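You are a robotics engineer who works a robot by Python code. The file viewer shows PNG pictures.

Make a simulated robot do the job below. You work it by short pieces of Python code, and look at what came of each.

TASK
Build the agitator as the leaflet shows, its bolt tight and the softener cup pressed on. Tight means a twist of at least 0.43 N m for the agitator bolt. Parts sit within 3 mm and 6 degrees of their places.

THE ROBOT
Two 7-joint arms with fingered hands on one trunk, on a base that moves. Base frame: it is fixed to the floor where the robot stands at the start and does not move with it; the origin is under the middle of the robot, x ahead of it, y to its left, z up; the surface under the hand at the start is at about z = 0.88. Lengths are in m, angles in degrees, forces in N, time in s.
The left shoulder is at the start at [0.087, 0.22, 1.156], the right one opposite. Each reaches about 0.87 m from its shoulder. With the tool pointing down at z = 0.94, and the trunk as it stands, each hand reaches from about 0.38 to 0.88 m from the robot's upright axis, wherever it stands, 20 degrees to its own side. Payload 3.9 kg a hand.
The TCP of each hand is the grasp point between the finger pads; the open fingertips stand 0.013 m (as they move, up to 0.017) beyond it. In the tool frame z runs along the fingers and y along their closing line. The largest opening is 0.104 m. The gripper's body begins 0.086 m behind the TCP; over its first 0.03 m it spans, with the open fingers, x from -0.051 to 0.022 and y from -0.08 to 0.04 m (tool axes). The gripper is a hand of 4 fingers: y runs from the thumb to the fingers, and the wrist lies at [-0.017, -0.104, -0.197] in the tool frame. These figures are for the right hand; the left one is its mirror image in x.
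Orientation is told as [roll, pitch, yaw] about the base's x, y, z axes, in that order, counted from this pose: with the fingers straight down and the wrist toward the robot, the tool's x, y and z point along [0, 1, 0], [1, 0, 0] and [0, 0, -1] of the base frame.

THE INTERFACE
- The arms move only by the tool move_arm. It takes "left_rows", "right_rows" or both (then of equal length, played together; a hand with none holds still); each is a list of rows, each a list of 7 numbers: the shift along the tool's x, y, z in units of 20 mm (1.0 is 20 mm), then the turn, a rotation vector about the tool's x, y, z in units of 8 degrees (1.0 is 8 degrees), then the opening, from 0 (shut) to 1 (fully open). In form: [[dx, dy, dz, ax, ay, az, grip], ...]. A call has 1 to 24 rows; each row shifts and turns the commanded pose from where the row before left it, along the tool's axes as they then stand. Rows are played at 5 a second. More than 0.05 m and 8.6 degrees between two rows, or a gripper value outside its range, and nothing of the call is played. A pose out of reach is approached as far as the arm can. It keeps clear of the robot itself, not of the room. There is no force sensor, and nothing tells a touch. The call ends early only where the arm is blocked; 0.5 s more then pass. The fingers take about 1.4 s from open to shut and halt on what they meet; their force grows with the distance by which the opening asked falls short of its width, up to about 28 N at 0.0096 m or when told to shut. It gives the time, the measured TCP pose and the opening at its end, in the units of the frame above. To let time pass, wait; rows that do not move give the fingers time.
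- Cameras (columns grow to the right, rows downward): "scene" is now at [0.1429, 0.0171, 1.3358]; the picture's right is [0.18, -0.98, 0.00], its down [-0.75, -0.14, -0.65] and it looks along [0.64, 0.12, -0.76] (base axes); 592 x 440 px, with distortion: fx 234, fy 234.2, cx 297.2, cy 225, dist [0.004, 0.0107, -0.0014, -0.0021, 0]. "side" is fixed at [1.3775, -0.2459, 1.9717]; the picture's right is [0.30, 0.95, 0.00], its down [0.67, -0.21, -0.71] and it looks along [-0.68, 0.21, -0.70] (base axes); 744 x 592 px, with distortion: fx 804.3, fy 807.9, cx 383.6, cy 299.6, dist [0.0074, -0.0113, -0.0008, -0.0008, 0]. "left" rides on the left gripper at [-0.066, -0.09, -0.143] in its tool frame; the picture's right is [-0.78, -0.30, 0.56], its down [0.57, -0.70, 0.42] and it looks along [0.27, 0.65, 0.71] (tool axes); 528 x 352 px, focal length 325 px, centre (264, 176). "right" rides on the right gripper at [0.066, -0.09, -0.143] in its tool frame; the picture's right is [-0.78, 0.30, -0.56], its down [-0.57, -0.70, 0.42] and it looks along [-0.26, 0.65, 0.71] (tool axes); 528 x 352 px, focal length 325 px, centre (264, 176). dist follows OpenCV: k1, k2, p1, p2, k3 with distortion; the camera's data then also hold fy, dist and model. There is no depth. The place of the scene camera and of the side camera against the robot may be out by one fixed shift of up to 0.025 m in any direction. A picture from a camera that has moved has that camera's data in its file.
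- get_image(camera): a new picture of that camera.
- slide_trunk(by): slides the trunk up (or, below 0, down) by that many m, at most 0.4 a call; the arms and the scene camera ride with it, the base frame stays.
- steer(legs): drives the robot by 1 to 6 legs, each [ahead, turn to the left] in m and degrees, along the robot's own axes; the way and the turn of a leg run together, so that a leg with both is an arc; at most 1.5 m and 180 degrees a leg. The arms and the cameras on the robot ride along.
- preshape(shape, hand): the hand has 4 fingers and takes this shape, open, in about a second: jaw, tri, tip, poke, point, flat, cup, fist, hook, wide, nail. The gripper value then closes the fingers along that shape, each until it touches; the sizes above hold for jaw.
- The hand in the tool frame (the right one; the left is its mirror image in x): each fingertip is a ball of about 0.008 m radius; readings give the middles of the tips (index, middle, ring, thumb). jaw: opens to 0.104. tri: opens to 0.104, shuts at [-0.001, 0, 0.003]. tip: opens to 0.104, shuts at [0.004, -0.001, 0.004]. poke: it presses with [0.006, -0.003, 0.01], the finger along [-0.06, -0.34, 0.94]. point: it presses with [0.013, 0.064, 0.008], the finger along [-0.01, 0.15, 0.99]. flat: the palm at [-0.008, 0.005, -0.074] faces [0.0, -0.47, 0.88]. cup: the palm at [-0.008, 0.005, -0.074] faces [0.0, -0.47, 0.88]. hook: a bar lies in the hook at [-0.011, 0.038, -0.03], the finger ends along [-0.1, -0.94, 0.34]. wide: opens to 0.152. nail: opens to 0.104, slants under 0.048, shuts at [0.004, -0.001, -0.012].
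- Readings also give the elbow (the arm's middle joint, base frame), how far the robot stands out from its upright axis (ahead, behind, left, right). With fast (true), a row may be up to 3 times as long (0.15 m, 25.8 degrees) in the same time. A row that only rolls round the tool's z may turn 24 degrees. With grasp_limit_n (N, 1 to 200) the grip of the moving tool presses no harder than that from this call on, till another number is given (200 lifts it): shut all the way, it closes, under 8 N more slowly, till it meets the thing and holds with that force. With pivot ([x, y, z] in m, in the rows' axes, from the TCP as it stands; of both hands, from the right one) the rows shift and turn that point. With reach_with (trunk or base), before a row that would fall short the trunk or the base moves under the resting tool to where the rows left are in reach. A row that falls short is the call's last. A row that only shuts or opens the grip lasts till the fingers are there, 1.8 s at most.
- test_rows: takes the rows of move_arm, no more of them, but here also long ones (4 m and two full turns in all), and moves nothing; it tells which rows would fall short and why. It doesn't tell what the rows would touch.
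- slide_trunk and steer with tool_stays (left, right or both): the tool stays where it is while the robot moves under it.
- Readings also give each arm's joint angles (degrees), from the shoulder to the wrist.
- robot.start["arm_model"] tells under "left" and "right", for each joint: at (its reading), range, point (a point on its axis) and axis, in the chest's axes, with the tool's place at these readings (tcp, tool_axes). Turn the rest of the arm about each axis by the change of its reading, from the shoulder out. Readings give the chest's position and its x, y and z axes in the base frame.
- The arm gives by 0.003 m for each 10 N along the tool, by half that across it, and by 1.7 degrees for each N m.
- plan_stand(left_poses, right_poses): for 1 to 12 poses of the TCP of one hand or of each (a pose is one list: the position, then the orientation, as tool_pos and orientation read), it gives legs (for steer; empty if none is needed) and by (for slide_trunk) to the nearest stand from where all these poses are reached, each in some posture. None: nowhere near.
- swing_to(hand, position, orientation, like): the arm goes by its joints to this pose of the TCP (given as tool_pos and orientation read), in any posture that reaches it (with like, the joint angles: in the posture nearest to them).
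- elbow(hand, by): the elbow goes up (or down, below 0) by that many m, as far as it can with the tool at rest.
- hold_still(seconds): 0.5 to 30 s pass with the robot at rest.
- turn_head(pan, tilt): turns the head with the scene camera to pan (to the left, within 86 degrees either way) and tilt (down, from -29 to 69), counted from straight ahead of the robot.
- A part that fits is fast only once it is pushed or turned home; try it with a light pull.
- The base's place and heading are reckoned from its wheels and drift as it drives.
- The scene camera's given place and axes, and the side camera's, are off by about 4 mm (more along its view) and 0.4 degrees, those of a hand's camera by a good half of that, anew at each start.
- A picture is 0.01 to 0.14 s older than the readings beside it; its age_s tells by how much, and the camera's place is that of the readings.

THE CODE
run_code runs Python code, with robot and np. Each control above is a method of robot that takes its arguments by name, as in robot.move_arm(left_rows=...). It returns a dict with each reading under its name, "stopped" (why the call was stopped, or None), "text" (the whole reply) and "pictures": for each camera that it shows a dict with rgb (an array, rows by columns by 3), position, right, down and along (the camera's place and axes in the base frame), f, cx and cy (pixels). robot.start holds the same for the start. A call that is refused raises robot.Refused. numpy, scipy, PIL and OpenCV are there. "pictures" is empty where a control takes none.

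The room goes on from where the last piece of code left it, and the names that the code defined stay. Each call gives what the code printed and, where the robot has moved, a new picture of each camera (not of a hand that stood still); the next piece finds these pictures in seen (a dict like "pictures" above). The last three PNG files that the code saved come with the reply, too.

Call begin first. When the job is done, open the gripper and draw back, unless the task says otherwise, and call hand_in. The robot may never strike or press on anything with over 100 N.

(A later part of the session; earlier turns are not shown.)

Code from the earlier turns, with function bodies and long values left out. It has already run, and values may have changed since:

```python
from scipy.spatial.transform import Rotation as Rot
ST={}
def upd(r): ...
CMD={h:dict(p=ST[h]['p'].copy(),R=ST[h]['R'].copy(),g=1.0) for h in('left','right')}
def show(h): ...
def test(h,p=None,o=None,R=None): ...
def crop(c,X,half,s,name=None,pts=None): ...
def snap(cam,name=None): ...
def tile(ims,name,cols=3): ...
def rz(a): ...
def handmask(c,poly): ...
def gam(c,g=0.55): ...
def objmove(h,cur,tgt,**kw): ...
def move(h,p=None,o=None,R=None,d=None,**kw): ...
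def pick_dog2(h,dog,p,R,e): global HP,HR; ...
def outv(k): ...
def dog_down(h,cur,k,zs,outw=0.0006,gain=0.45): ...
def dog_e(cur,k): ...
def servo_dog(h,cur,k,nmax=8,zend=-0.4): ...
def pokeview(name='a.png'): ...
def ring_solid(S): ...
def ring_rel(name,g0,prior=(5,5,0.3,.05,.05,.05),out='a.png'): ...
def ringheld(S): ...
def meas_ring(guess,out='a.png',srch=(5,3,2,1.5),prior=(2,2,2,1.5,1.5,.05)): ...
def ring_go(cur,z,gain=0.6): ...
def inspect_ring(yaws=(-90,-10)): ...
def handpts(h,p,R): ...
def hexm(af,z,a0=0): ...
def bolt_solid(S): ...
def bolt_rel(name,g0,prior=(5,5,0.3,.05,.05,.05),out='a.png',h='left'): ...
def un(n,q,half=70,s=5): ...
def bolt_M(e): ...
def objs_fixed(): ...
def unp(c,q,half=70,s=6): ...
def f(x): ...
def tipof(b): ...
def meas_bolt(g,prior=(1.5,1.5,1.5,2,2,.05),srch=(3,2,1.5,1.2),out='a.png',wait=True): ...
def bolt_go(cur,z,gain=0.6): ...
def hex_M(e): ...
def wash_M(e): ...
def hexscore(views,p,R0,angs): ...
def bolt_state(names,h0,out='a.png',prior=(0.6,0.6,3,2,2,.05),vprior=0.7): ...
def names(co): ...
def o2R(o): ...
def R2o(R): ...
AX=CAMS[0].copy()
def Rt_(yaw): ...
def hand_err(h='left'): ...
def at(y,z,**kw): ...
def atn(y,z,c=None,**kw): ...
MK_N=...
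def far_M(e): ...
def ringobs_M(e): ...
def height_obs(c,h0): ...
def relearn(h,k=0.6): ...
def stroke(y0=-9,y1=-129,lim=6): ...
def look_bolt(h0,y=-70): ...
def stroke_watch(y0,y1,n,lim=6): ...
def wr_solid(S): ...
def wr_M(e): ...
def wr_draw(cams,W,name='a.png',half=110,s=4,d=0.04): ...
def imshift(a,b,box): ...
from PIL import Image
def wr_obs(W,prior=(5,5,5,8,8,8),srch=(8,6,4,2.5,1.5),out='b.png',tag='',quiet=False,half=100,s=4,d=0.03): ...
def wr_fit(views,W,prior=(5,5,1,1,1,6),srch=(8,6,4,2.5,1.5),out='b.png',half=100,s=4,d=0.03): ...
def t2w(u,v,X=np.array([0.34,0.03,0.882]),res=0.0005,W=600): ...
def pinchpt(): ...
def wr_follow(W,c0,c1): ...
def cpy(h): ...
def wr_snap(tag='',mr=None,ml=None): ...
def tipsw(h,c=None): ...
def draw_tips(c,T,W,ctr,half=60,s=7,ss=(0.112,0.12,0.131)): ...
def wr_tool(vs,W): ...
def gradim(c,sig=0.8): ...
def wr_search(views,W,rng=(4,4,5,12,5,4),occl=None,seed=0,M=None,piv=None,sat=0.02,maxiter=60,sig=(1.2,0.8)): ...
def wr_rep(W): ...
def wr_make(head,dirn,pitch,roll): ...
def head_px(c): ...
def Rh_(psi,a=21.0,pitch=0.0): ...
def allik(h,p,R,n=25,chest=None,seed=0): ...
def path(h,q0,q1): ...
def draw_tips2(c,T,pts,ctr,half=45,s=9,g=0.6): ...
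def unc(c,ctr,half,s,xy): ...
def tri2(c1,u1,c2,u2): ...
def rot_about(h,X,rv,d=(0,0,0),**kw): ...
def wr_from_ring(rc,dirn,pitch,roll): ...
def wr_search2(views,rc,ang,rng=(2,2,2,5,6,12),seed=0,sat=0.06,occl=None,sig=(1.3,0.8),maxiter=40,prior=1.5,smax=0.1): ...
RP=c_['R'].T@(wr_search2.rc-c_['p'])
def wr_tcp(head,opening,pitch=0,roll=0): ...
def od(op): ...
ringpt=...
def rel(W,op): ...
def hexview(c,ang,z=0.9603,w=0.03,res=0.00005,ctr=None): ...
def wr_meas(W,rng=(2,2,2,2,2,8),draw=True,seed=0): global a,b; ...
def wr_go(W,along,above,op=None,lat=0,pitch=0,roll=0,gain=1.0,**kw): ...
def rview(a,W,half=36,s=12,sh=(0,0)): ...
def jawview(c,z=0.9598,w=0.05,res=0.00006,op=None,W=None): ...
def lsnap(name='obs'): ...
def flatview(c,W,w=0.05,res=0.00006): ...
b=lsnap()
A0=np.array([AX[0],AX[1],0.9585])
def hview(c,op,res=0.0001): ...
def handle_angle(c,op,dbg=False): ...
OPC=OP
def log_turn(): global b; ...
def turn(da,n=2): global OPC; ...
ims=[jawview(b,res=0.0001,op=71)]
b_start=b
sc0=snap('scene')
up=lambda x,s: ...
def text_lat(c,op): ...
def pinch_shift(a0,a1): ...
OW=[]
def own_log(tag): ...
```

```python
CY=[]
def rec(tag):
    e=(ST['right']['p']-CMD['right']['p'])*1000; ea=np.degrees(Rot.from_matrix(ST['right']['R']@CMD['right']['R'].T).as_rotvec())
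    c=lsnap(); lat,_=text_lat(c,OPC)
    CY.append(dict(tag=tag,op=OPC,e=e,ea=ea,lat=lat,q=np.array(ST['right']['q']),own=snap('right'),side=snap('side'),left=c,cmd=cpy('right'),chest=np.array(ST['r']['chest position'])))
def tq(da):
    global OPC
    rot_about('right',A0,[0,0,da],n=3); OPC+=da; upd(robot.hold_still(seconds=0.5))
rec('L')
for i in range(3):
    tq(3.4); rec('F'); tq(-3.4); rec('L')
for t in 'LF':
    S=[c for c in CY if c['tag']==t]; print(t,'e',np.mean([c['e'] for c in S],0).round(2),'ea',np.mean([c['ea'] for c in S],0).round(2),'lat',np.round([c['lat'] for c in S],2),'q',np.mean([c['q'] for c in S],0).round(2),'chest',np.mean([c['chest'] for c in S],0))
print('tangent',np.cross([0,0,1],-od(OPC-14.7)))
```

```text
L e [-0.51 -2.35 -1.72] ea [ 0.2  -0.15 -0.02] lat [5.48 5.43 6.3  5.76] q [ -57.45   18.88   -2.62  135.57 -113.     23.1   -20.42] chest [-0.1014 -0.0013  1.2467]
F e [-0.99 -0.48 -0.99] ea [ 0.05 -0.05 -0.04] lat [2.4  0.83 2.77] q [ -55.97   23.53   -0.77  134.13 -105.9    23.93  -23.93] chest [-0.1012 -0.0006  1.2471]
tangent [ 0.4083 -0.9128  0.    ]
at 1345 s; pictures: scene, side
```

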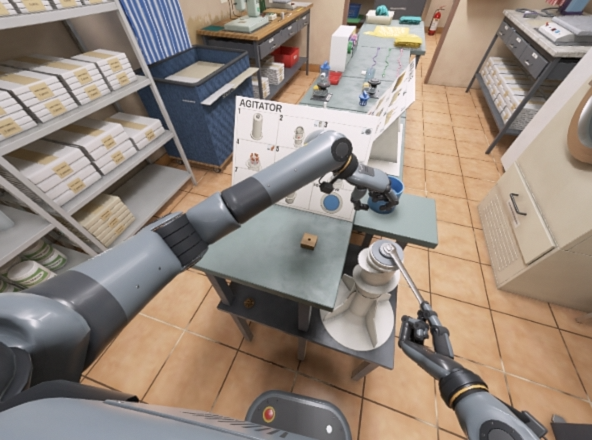

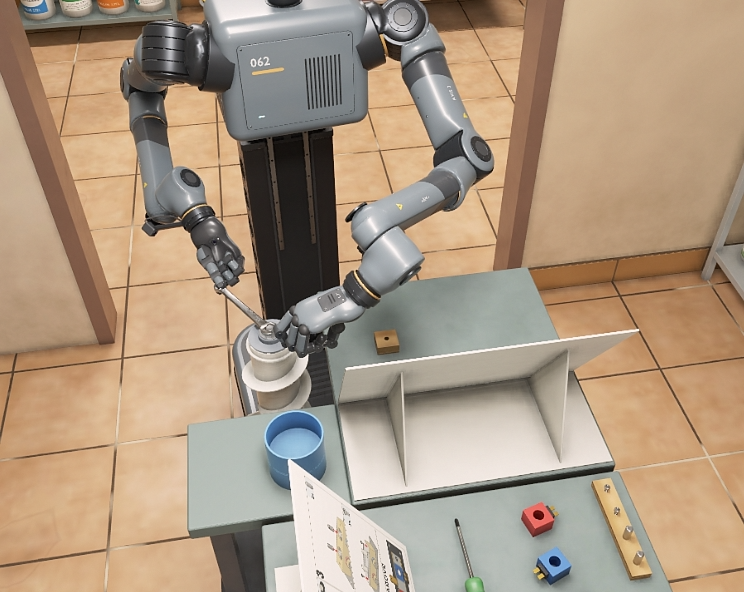

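```python
for da in (-5,-8,-11):
    dR_=rz(da);c=CMD['right']; print(da,test('right',A0+dR_@(c['p']-A0),R=dR_@c['R'])[:200])
print([ (c['tag'],c['left']['sh'].round(2).tolist(), imshift(CY[0]['left'],c['left'],(230,5,380,140)).round(2).tolist(), pinch_shift(CY[0]['own'],c['own']).round(2).tolist()) for c in CY])
```

```text
-5 every row is in reach
right fingertips at the last pose, as now bent (base frame): [[0.264, -0.212, 0.947], [0.206, -0.191, 0.954], [0.2, -0.175, 0.965], [0.263, -0.207, 0.956]]
-8 every row is in reach
right fingertips at the last pose, as now bent (base frame): [[0.262, -0.204, 0.947], [0.204, -0.18, 0.954], [0.199, -0.164, 0.965], [0.261, -0.199, 0.956]]
-11 every row is in reach
right fingertips at the last pose, as now bent (base frame): [[0.26, -0.197, 0.947], [0.203, -0.17, 0.954], [0.199, -0.154, 0.966], [0.259, -0.192, 0.956]]
[('L', [0.46000000834465027, -0.20000000298023224], [-0.0, -0.0], [-0.0, 0.0]), ('F', [-0.10999999940395355, -1.0399999618530273], [0.2800000011920929, 0.12999999523162842], [0.30000001192092896, 0.029999999329447746]), ('L', [0.6000000238418579, -0.1899999976158142], [0.009999999776482582, 0.07000000029802322], [-0.0, -0.09000000357627869]), ('F', [-0.1899999976158142, -1.0499999523162842], [0.25, 0.23000000417232513], [0.23999999463558197, -0.10999999940395355]), ('L', [0.4699999988079071, 0.14000000059604645], [0.009999999776482582, 0.10000000149011612], [0.009999999776482582, 0.09000000357627869]), ('F', [-0.14000000059604645, -0.8600000143051147], [0.23999999463558197, 0.1599999964237213], [0.17000000178813934, 0.10000000149011612]), ('L', [0.41999998688697815, 0.1899999976158142], [0.019999999552965164, 0.14000000059604645], [-0.029999999329447746, -0.029999999329447746])]
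at 1345 s; pictures: scene, side
```

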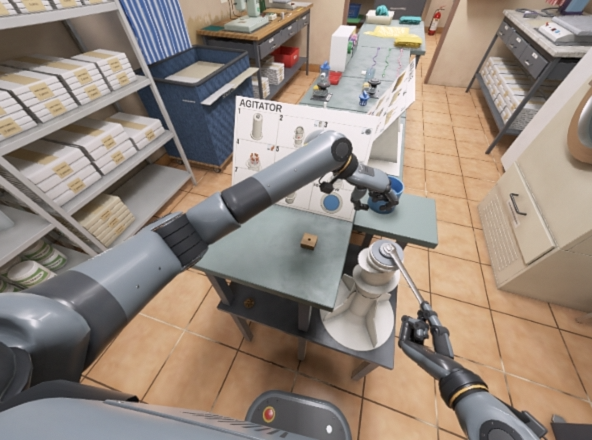

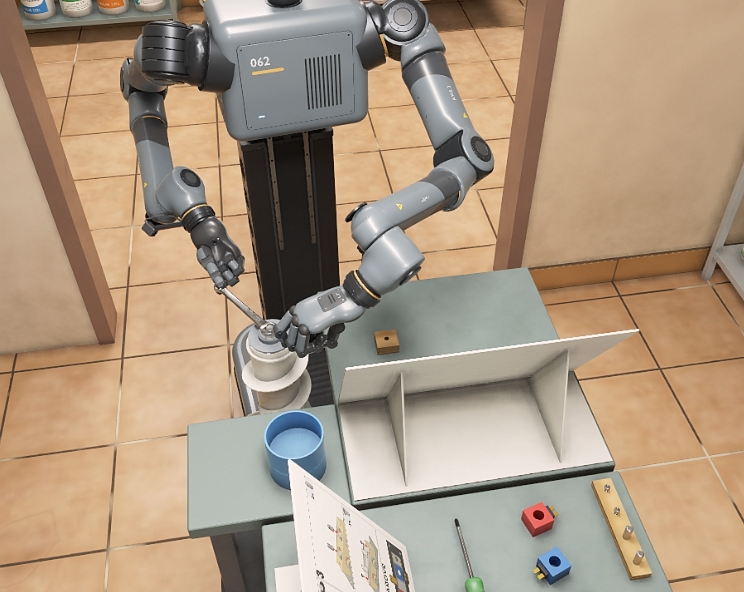

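```python
c1=CY[5]['left']
A_=b_start['rgb'][90:352,350:528].astype(np.float32);B_=c1['rgb'][90:352,350:528].astype(np.float32)
D_=np.clip(128+3*(B_/B_.mean()*A_.mean()-A_),0,255).astype(np.uint8)
Image.fromarray(np.hstack([up(A_,3),up(B_,3),up(D_,3)])).save('b.png'); print(b_start['sh'],c1['sh'])
sc1=snap('scene')
A_=sc0['rgb'][230:360,310:420].astype(np.float32);B_=sc1['rgb'][230:360,310:420].astype(np.float32)
D_=np.clip(128+3*(B_/B_.mean()*A_.mean()-A_),0,255).astype(np.uint8)
Image.fromarray(np.hstack([up(A_,5),up(B_,5),up(D_,5)])).save('a.png')
for nm,box in (('ring top',(380,150,515,215)),('auger band',(385,195,520,240)),('spiral',(385,235,525,300)),('base',(425,295,525,350)),('floor',(330,170,380,300))):
    try: print(nm,np.mean([imshift(CY[i]['left'],CY[i+1]['left'],box) for i in (1,3,5)],0).round(2))
    except Exception as e: print(nm,'x')
```

```text
[-0.222  -0.3839] [-0.139  -0.8579]
ring top [0.92 0.89]
auger band [0.85 1.01]
spiral [0.43 0.99]
base [0.15 0.78]
floor [-0.04  0.16]
at 1345 s; pictures: b.png, a.png
```

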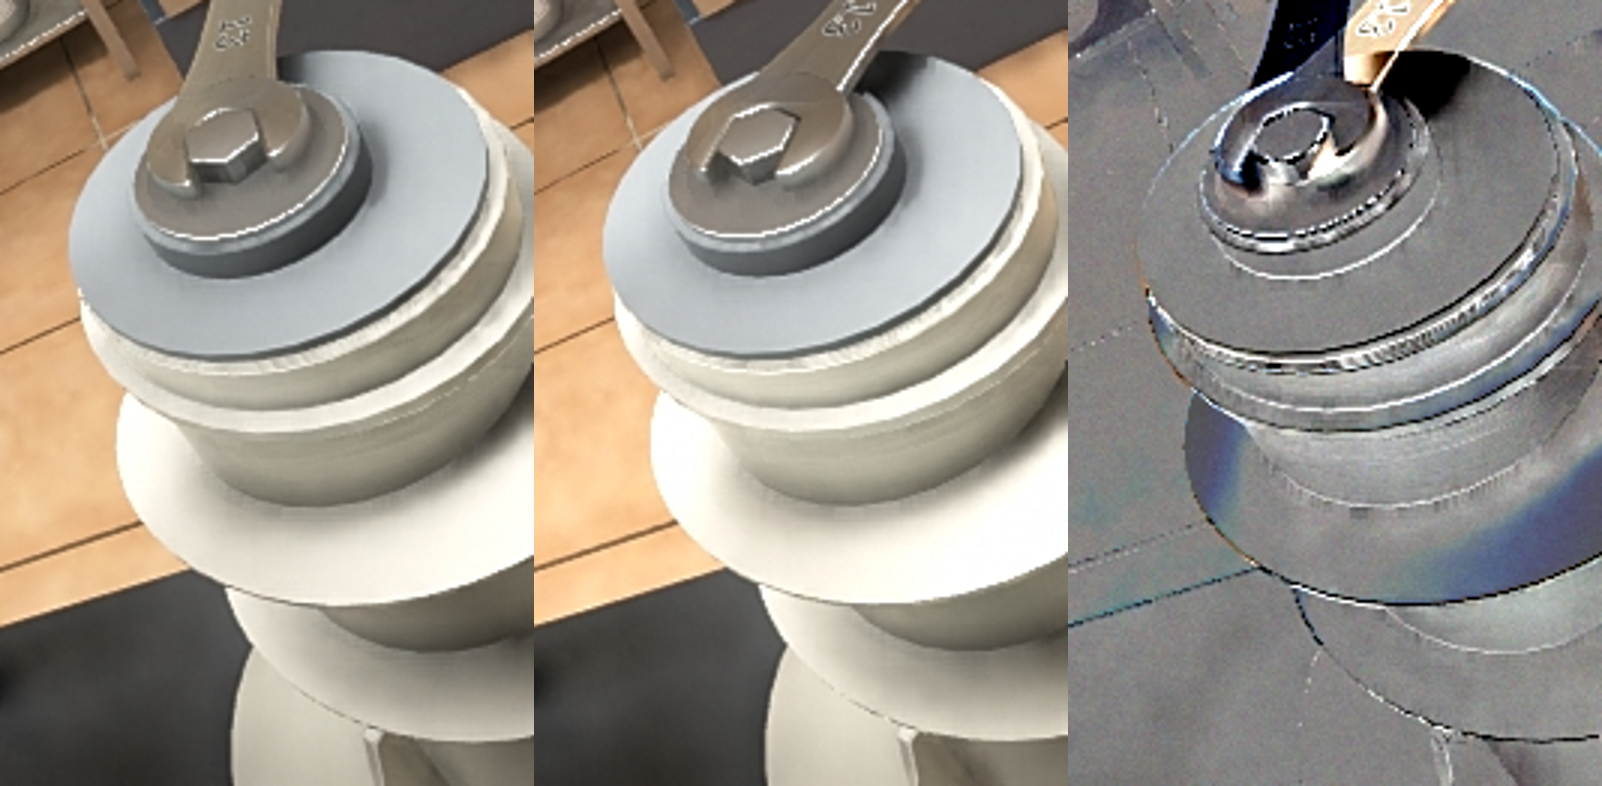

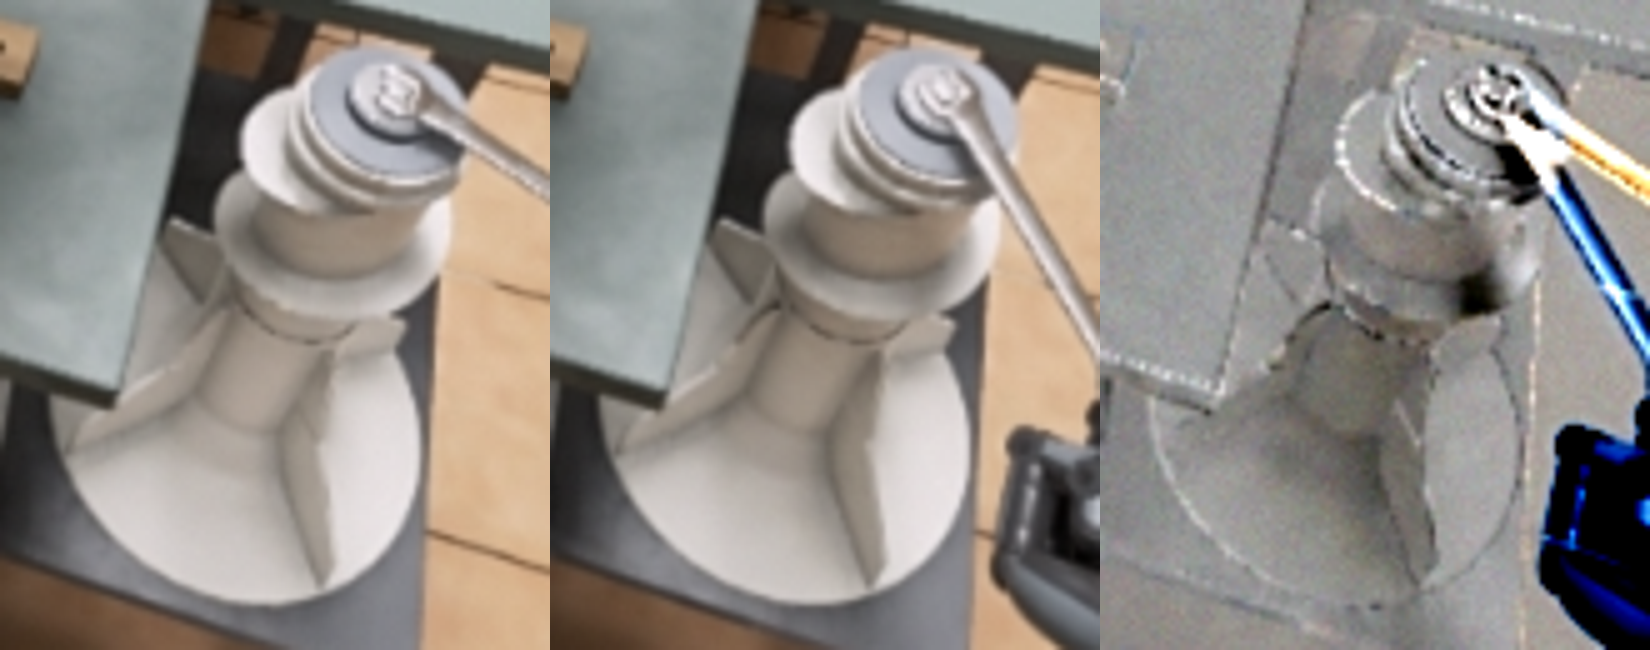

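```python
def sway(c): return imshift(CY[5]['left'],c,(385,195,520,300))
for i in range(7):
    rot_about('right',A0,[0,0,-1],n=2); OPC-=1; upd(robot.hold_still(seconds=0.5)); b=lsnap(); a=snap('right','own')
    tg=np.cross([0,0,1],-od(OPC-14.7)); e=(ST['right']['p']-CMD['right']['p'])*1000; sw=sway(b)
    print('cmd %.1f tcp lag %.1f'%(OPC,e@tg),'sway px',sw.round(2),'pinch',pinch_shift(CY[5]['own'],a).round(2),'chest',ST['r']['chest position'],ST['right']['tips'][[0,3]].tolist())
    if np.linalg.norm(sw)>2.0 or e@tg>5: break
show('right')
Image.fromarray(np.vstack([hview(b,OPC),np.pad(np.hstack([ims[0],jawview(b,res=0.0001,op=71)]),((0,0),(0,200),(0,0)))])).save('a.png')
```

```text
cmd 37.8 tcp lag 1.6 sway px [0.57 0.59] pinch [-0.1  -0.28] chest [-0.1007, -0.0014, 1.2462] [[0.007, 0.001, 0.0028], [-0.0013, -0.0038, 0.0014]]
cmd 36.8 tcp lag 3.2 sway px [0.52 0.71] pinch [-0.16 -0.1 ] chest [-0.1007, -0.0014, 1.2462] [[0.007, 0.001, 0.0028], [-0.0013, -0.0038, 0.0014]]
right p [ 0.2645 -0.2147  0.9506] o [-98.2  56.7  77.7] gap 0.0 q [-59.1, 14.2, -4.4, 137.0, -119.4, 23.0, -17.6] elb [-0.2794, -0.2548, 1.0855] t 1348.3
   err mm [ 0.6 -4.8 -2. ] deg [ 0.3  0.1 -0.3]
cmd 35.8 tcp lag 4.7 sway px [1.18 0.75] pinch [-0.17 -0.16] chest [-0.1001, -0.0017, 1.2464] [[0.007, 0.001, 0.0028], [-0.0013, -0.0038, 0.0014]]
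right p [ 0.2652 -0.2135  0.9513] o [-98.9  56.8  76.1] gap 0.0 q [-59.6, 12.8, -5.3, 137.0, -121.1, 22.1, -17.6] elb [-0.2797, -0.2452, 1.085] t 1349.5
   err mm [ 2.2 -6.1 -1.3] deg [ 0.2 -0.3 -0.3]
cmd 34.8 tcp lag 6.5 sway px [1.57 1.18] pinch [-0.08 -0.42] chest [-0.1001, -0.0031, 1.2479] [[0.0064, 0.0009, 0.0037], [-0.002, -0.0051, 0.0022]]
right p [ 0.2653 -0.2135  0.9514] o [-98.9  56.8  76.1] gap 0.0 q [-59.6, 12.8, -5.3, 137.1, -121.1, 22.2, -17.5] elb [-0.2797, -0.2452, 1.085] t 1350.0
at 1350 s; pictures: scene, right, side, a.png
```

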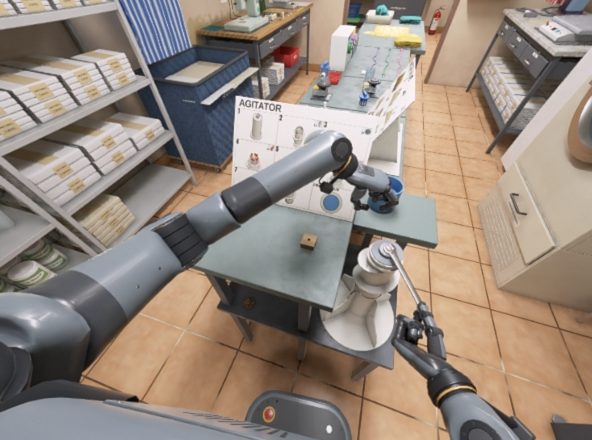

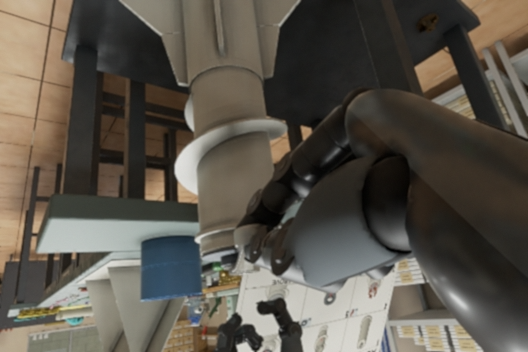

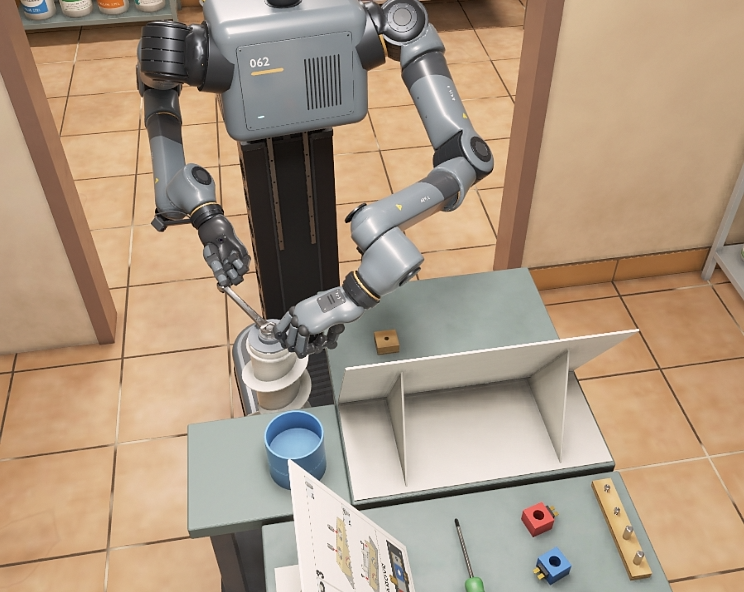

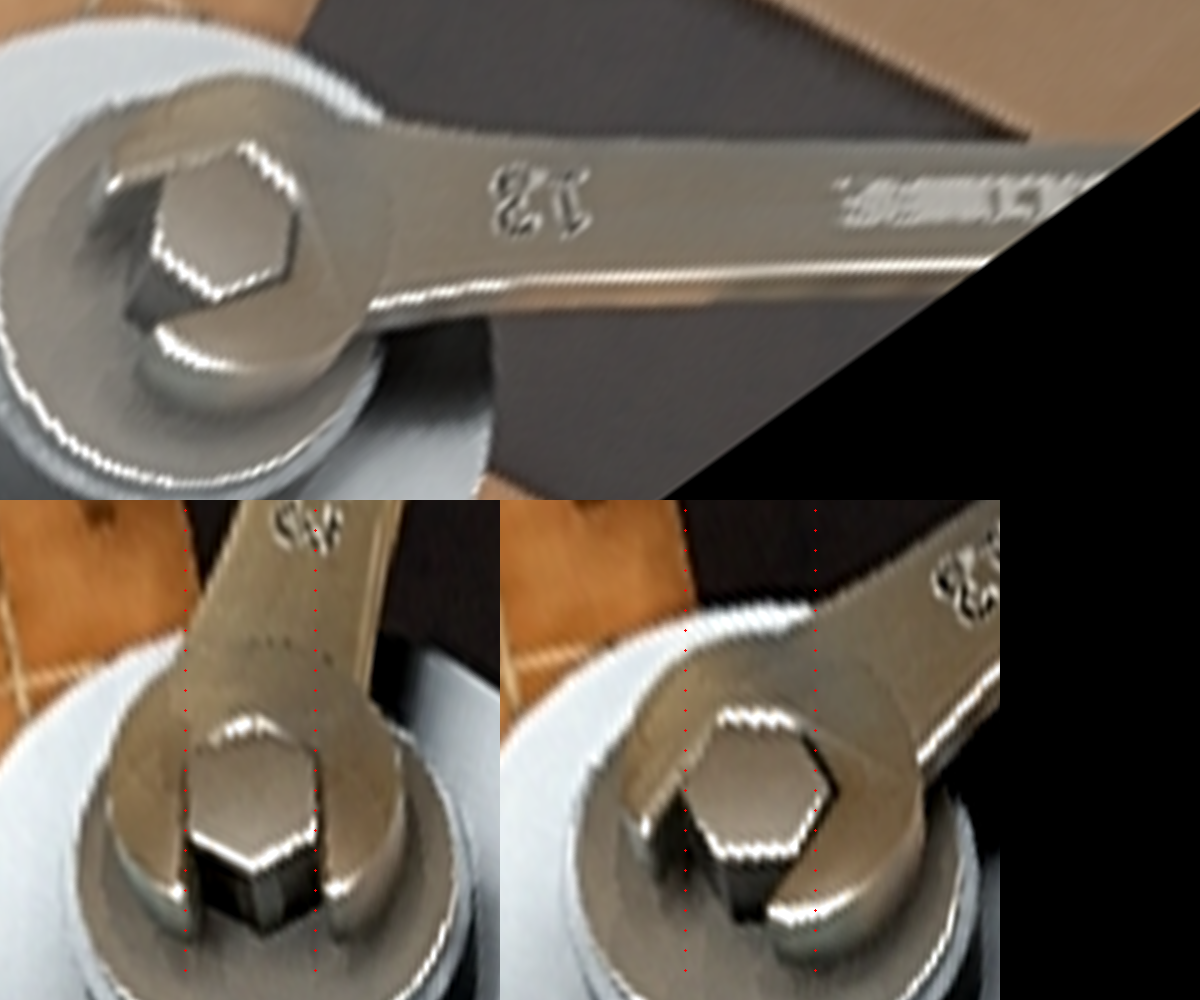

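```python
tq(3.5); print((ST['right']['p']-CMD['right']['p'])*1000,ST['r']['chest position'])
tq(2.7); b=lsnap(); a=snap('right','own'); print(OPC,(ST['right']['p']-CMD['right']['p'])*1000,ST['r']['chest position'],ST['right']['tips'][[0,3]].tolist(),sway(b))
tile([jawview(b,op=OPC),crop(gam(b,0.9),np.array([AX[0],AX[1],0.955]),69,6)[:828,:828].repeat(1,0)[np.linspace(0,827,833).astype(int)][:,np.linspace(0,827,833).astype(int)]],'a.png')
```

```text
[-0.9409 -1.073  -2.4949] [-0.1005, -0.0002, 1.2477]
41.0 [-0.6408 -1.9766 -1.4949] [-0.1004, 0.0001, 1.2477] [[0.0064, 0.0009, 0.0037], [-0.0015, -0.0024, 0.0017]] [-0.0036 -0.2942]
at 1353 s; pictures: scene, right, side, a.png
```

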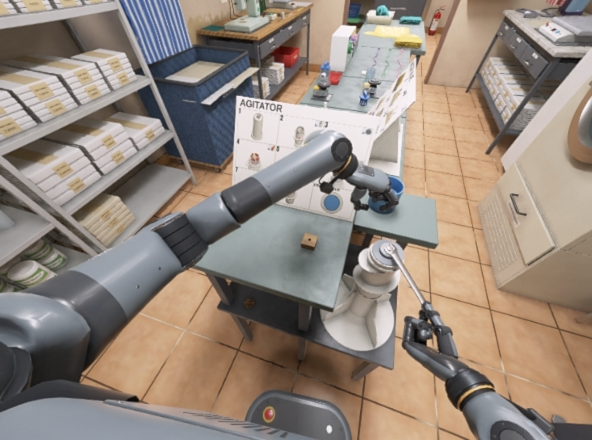

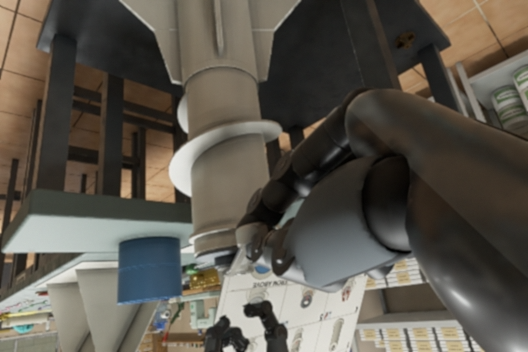

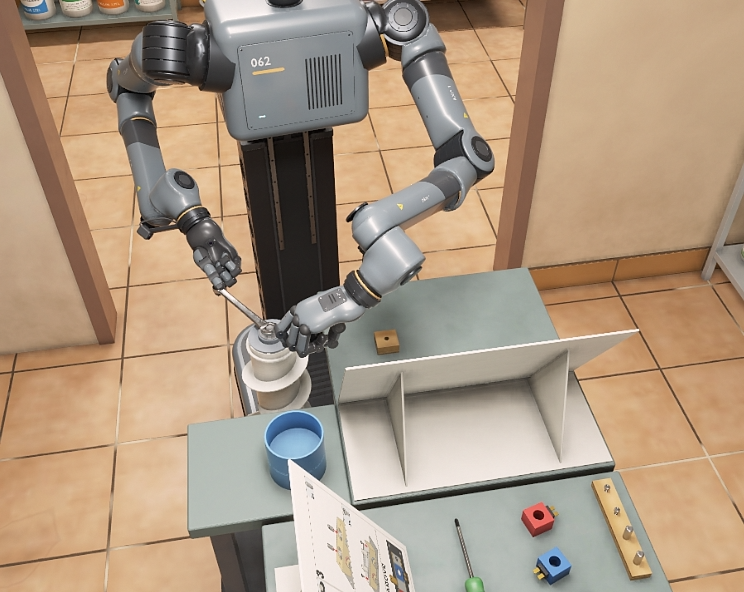

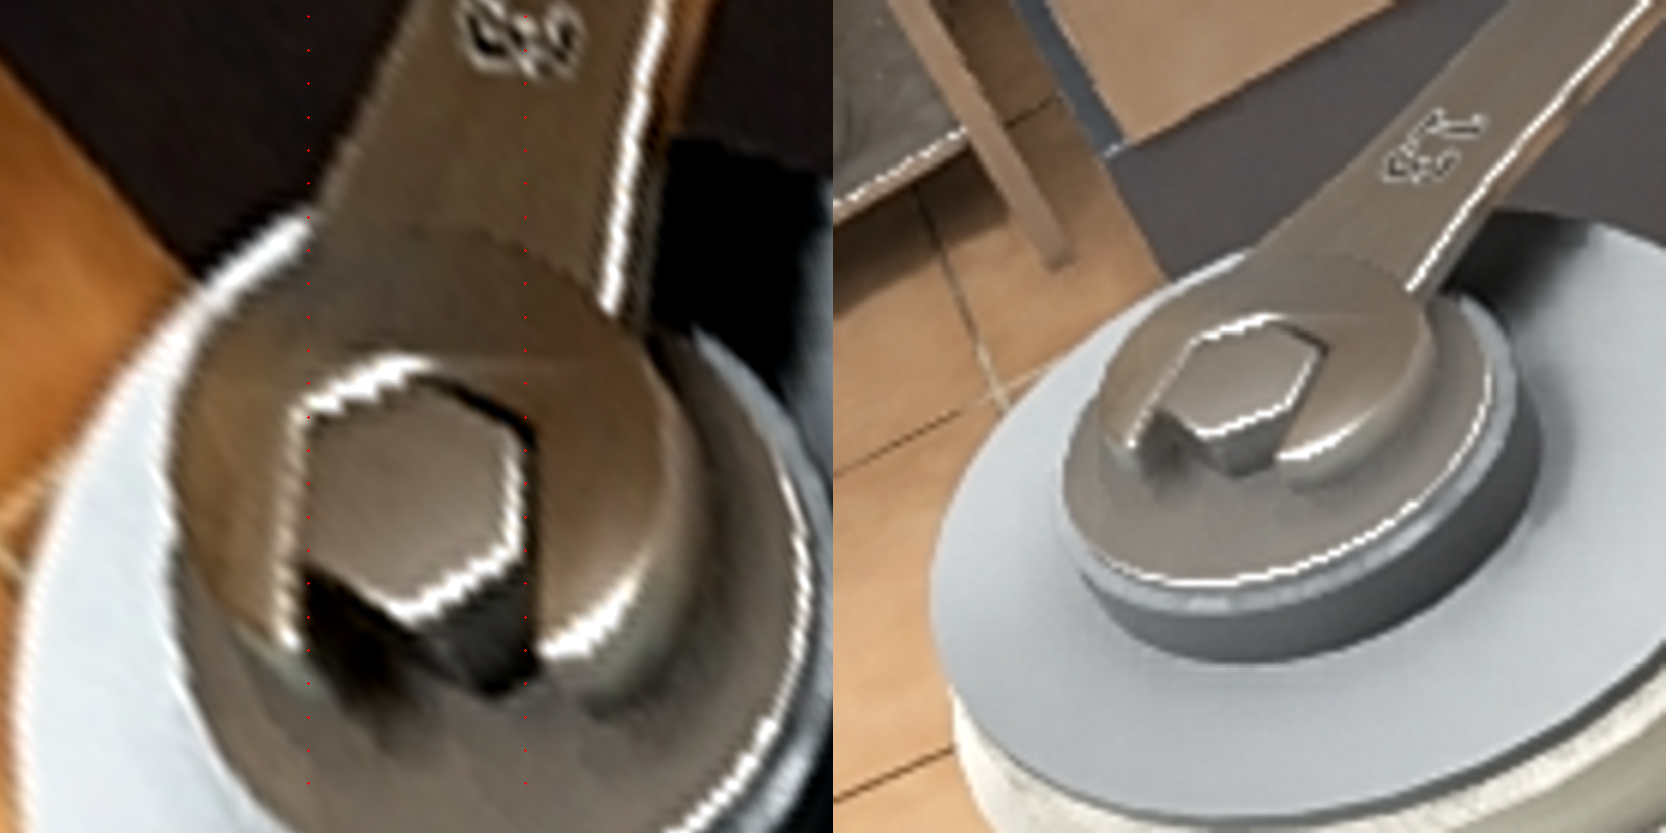

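```python
o=od(OPC); print(test('right',CMD['right']['p']-0.021*o,R=CMD['right']['R'])[:80])
move('right',d=-0.006*o,n=4,learn=False); robot.hold_still(seconds=0.5); b1_=lsnap(); e=(ST['right']['p']-CMD['right']['p'])*1000; print(e,e@o)
if e@o<2.5:
    move('right',d=-0.014*o,n=7,learn=False); robot.hold_still(seconds=0.5)
b=lsnap(); print((ST['right']['p']-CMD['right']['p'])*1000,ST['right']['q'],ST['right']['tips'][[0,3]].tolist())
tile([jawview(b1_,op=OPC),jawview(b,op=OPC)],'a.png')
```

```text
every row is in reach
right fingertips at the last pose, as now bent (base frame
[ 0.3875  0.3597 -1.6949] 0.5284138877065485
[-1.0466 -0.9555 -1.0949] [-59.8, 28.0, -1.8, 134.4, -97.8, 18.1, -30.0] [[0.0064, 0.0009, 0.0037], [-0.0028, -0.001, 0.0008]]
at 1357 s; pictures: scene, right, side, a.png
```

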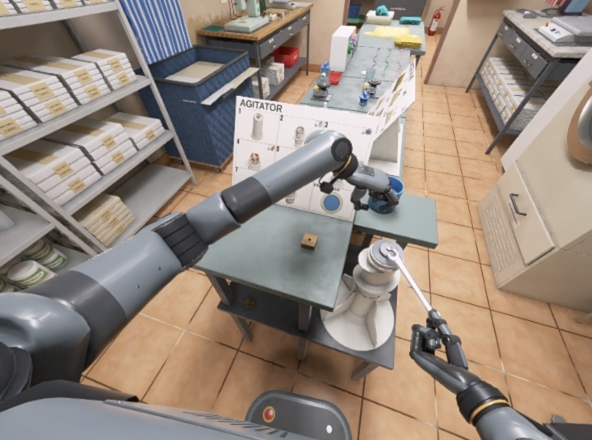

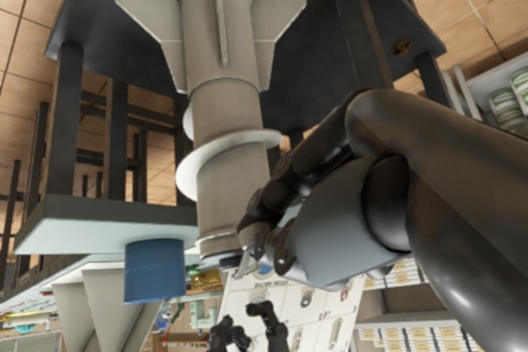

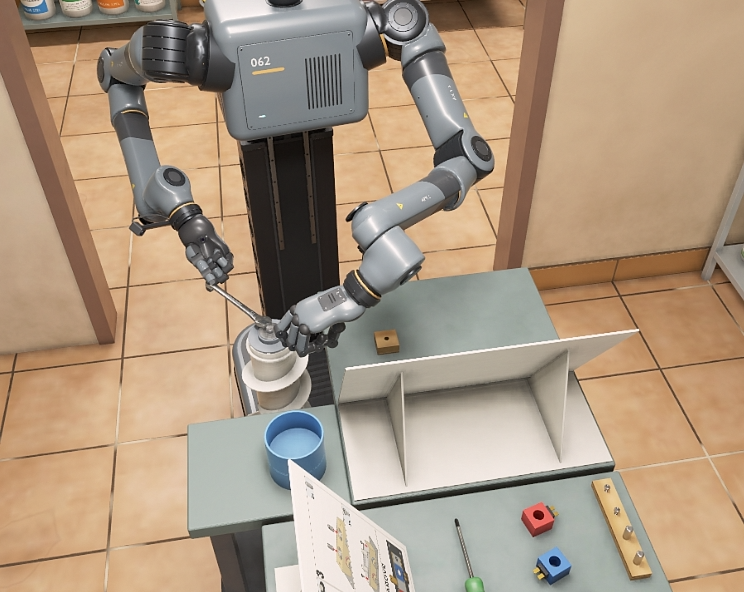

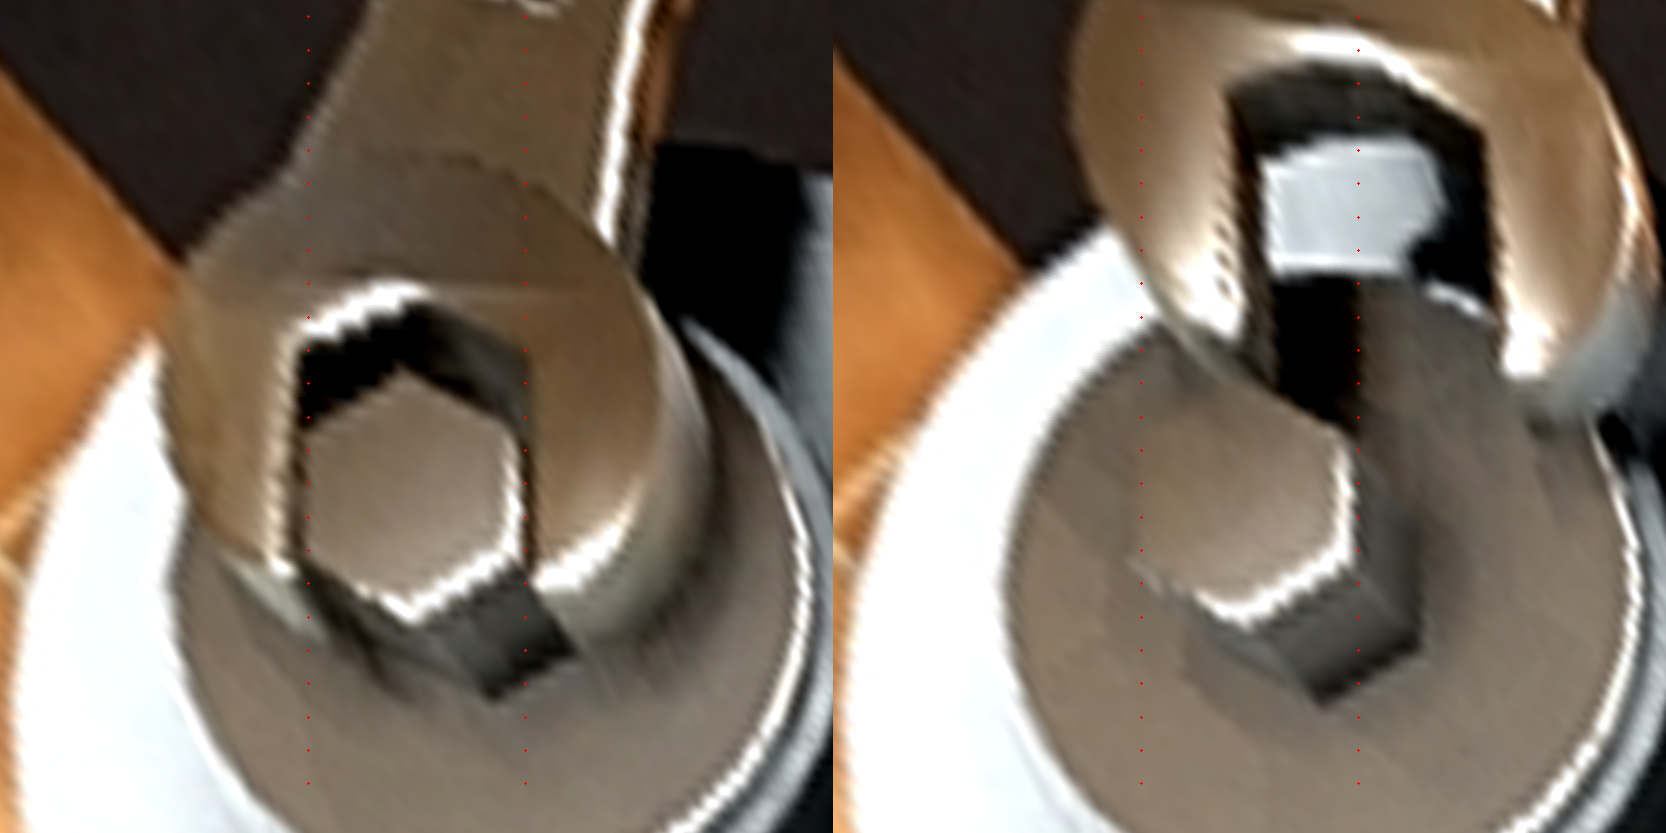

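```python
move('right',d=[0,0,0.025],n=4,learn=False)
p,R=wr_tcp([0.345,-0.12,0.985],62); move('right',p,R=R,learn=False,step=0.012,ang=3)
p,R=wr_tcp([0.325,-0.03,0.975],80); move('right',p,R=R,learn=False,step=0.012,ang=3)
p,R=wr_tcp([0.322,0.046,0.925],86); move('right',p,R=R,learn=False,step=0.012,ang=3); show('right'); print(ST['right']['tips'][[0,3]].tolist())
move('left',[0.44,0.02,1.01],R=o2R([0,-15,-90])); move('left',[0.415,0.075,0.96],R=o2R([0,-15,-95])); robot.hold_still(seconds=0.5)
b=handmask(snap('left','obs'),MK_N); a=snap('right','own')
W22=wr_search2([b],ringpt(),(71.3,0,0),rng=(3,3,3,8,9,25),maxiter=60)
wr_draw([b,a],W22,'a.png',half=110,s=4,d=0.06)
```

```text
right p [ 0.2706 -0.0963  0.9233] o [-87.4  51.5 138.4] gap 0.0 q [-26.9, 46.0, -14.2, 121.0, -86.5, 48.6, -32.1] elb [-0.1344, -0.4192, 1.0582] t 1364.3
[[0.0064, 0.0009, 0.0037], [-0.0025, -0.001, 0.0008]]
ring shift [-2.1  0.8  0.5] dir,pitch,roll [78.3  2.6  0.7] score 0.751 head [0.3021 0.0516 0.9186]
at 1367 s; pictures: scene, right, left, side, a.png
```

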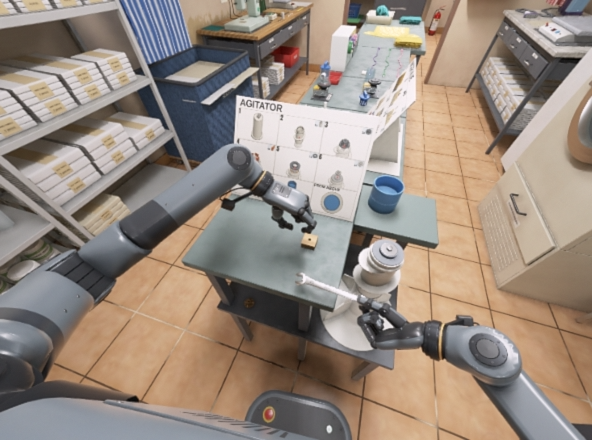

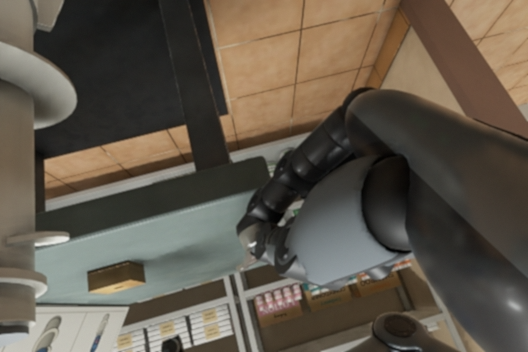

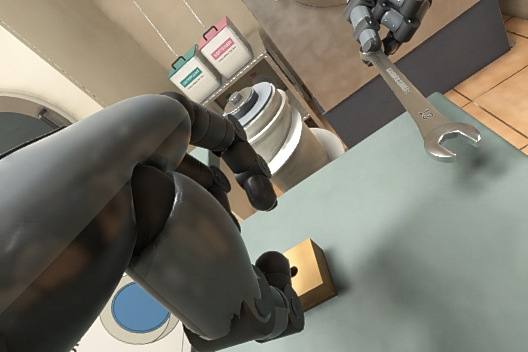

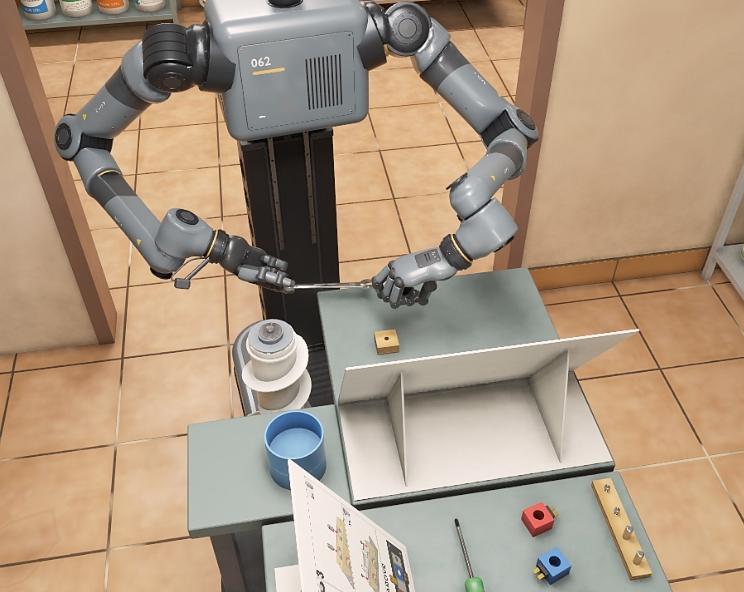

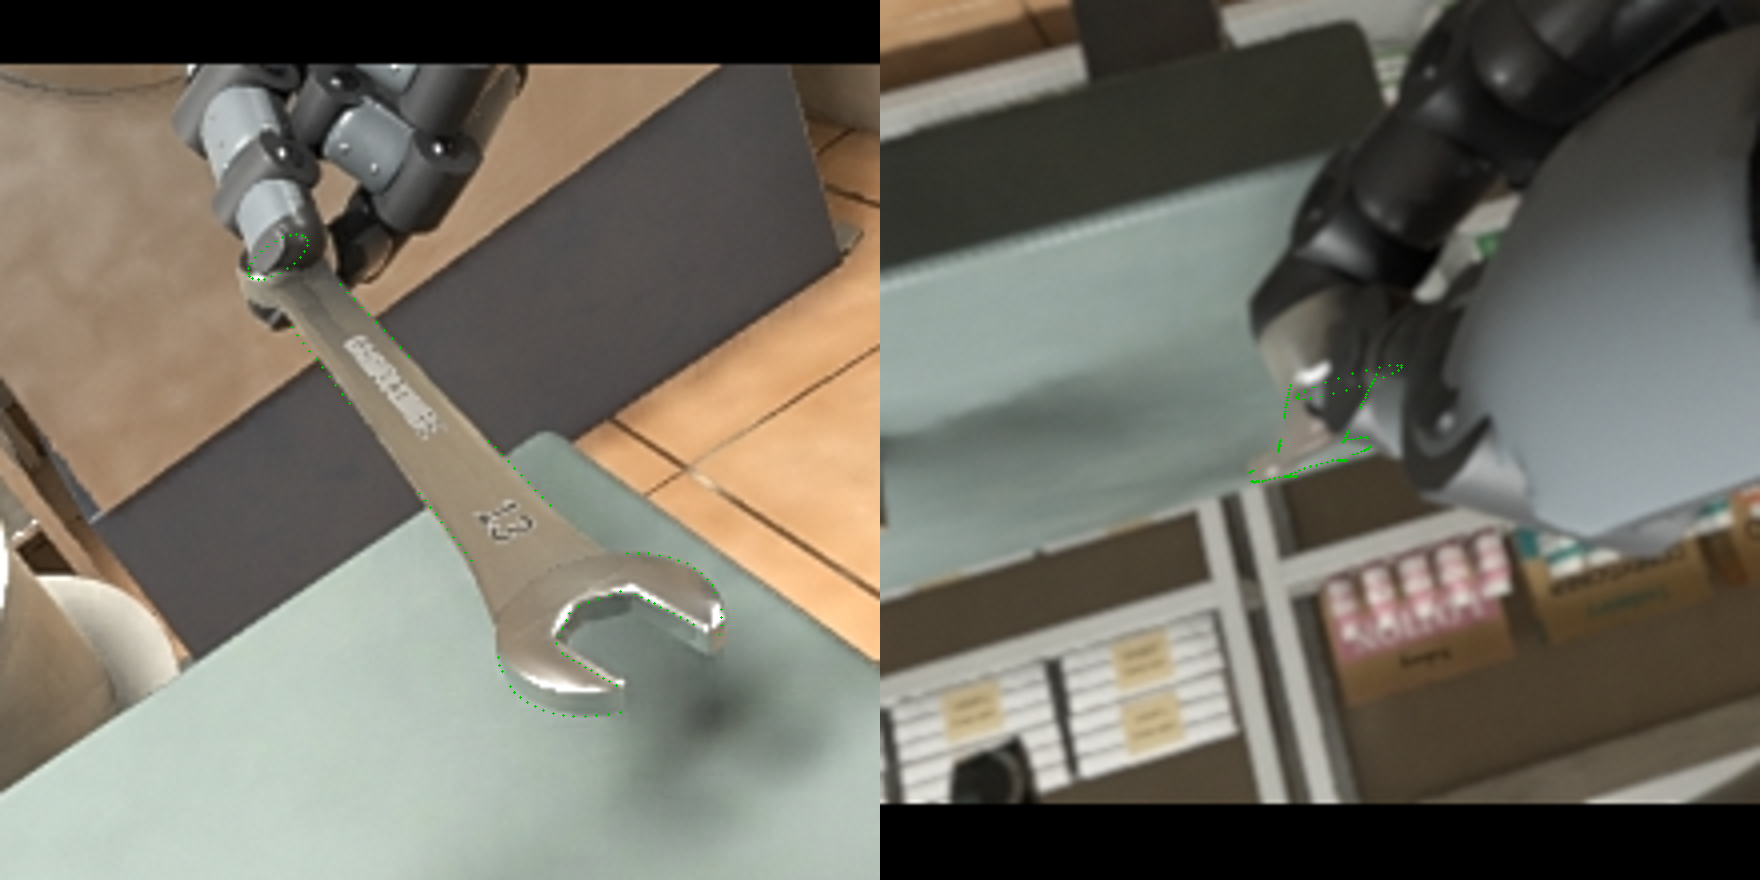

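```python
def ringpt(): return CMD['right']['p']+CMD['right']['R']@RP
rc0=wr_search2.rc.copy()
tg=wr_from_ring([0.292,-0.076,0.8822+0.008],79,0.5,0)
c0=cpy('right'); objmove('right',W22,tg,step=0.008,ang=2); robot.hold_still(seconds=0.5)
b=handmask(snap('left','obs'),MK_N); a=snap('right','own')
W23=wr_search2([b],ringpt()+[-0.001,0.0005,0.0003],(79,0.5,0),rng=(2,2,2,3,3,12))
print(wr_search2.rc,ST['right']['tips'][[0,3]].tolist())
wr_draw([b,a],W23,'a.png',half=110,s=4,d=0.07)
```

```text
ring shift [-1.2  0.   0.7] dir,pitch,roll [79.5 -0.5 11.5] score 0.783 head [0.3187 0.0726 0.895 ]
[ 0.2918 -0.0762  0.8906] [[0.0064, 0.0009, 0.0037], [-0.0025, -0.001, 0.0008]]
at 1370 s; pictures: scene, right, side, a.png
```

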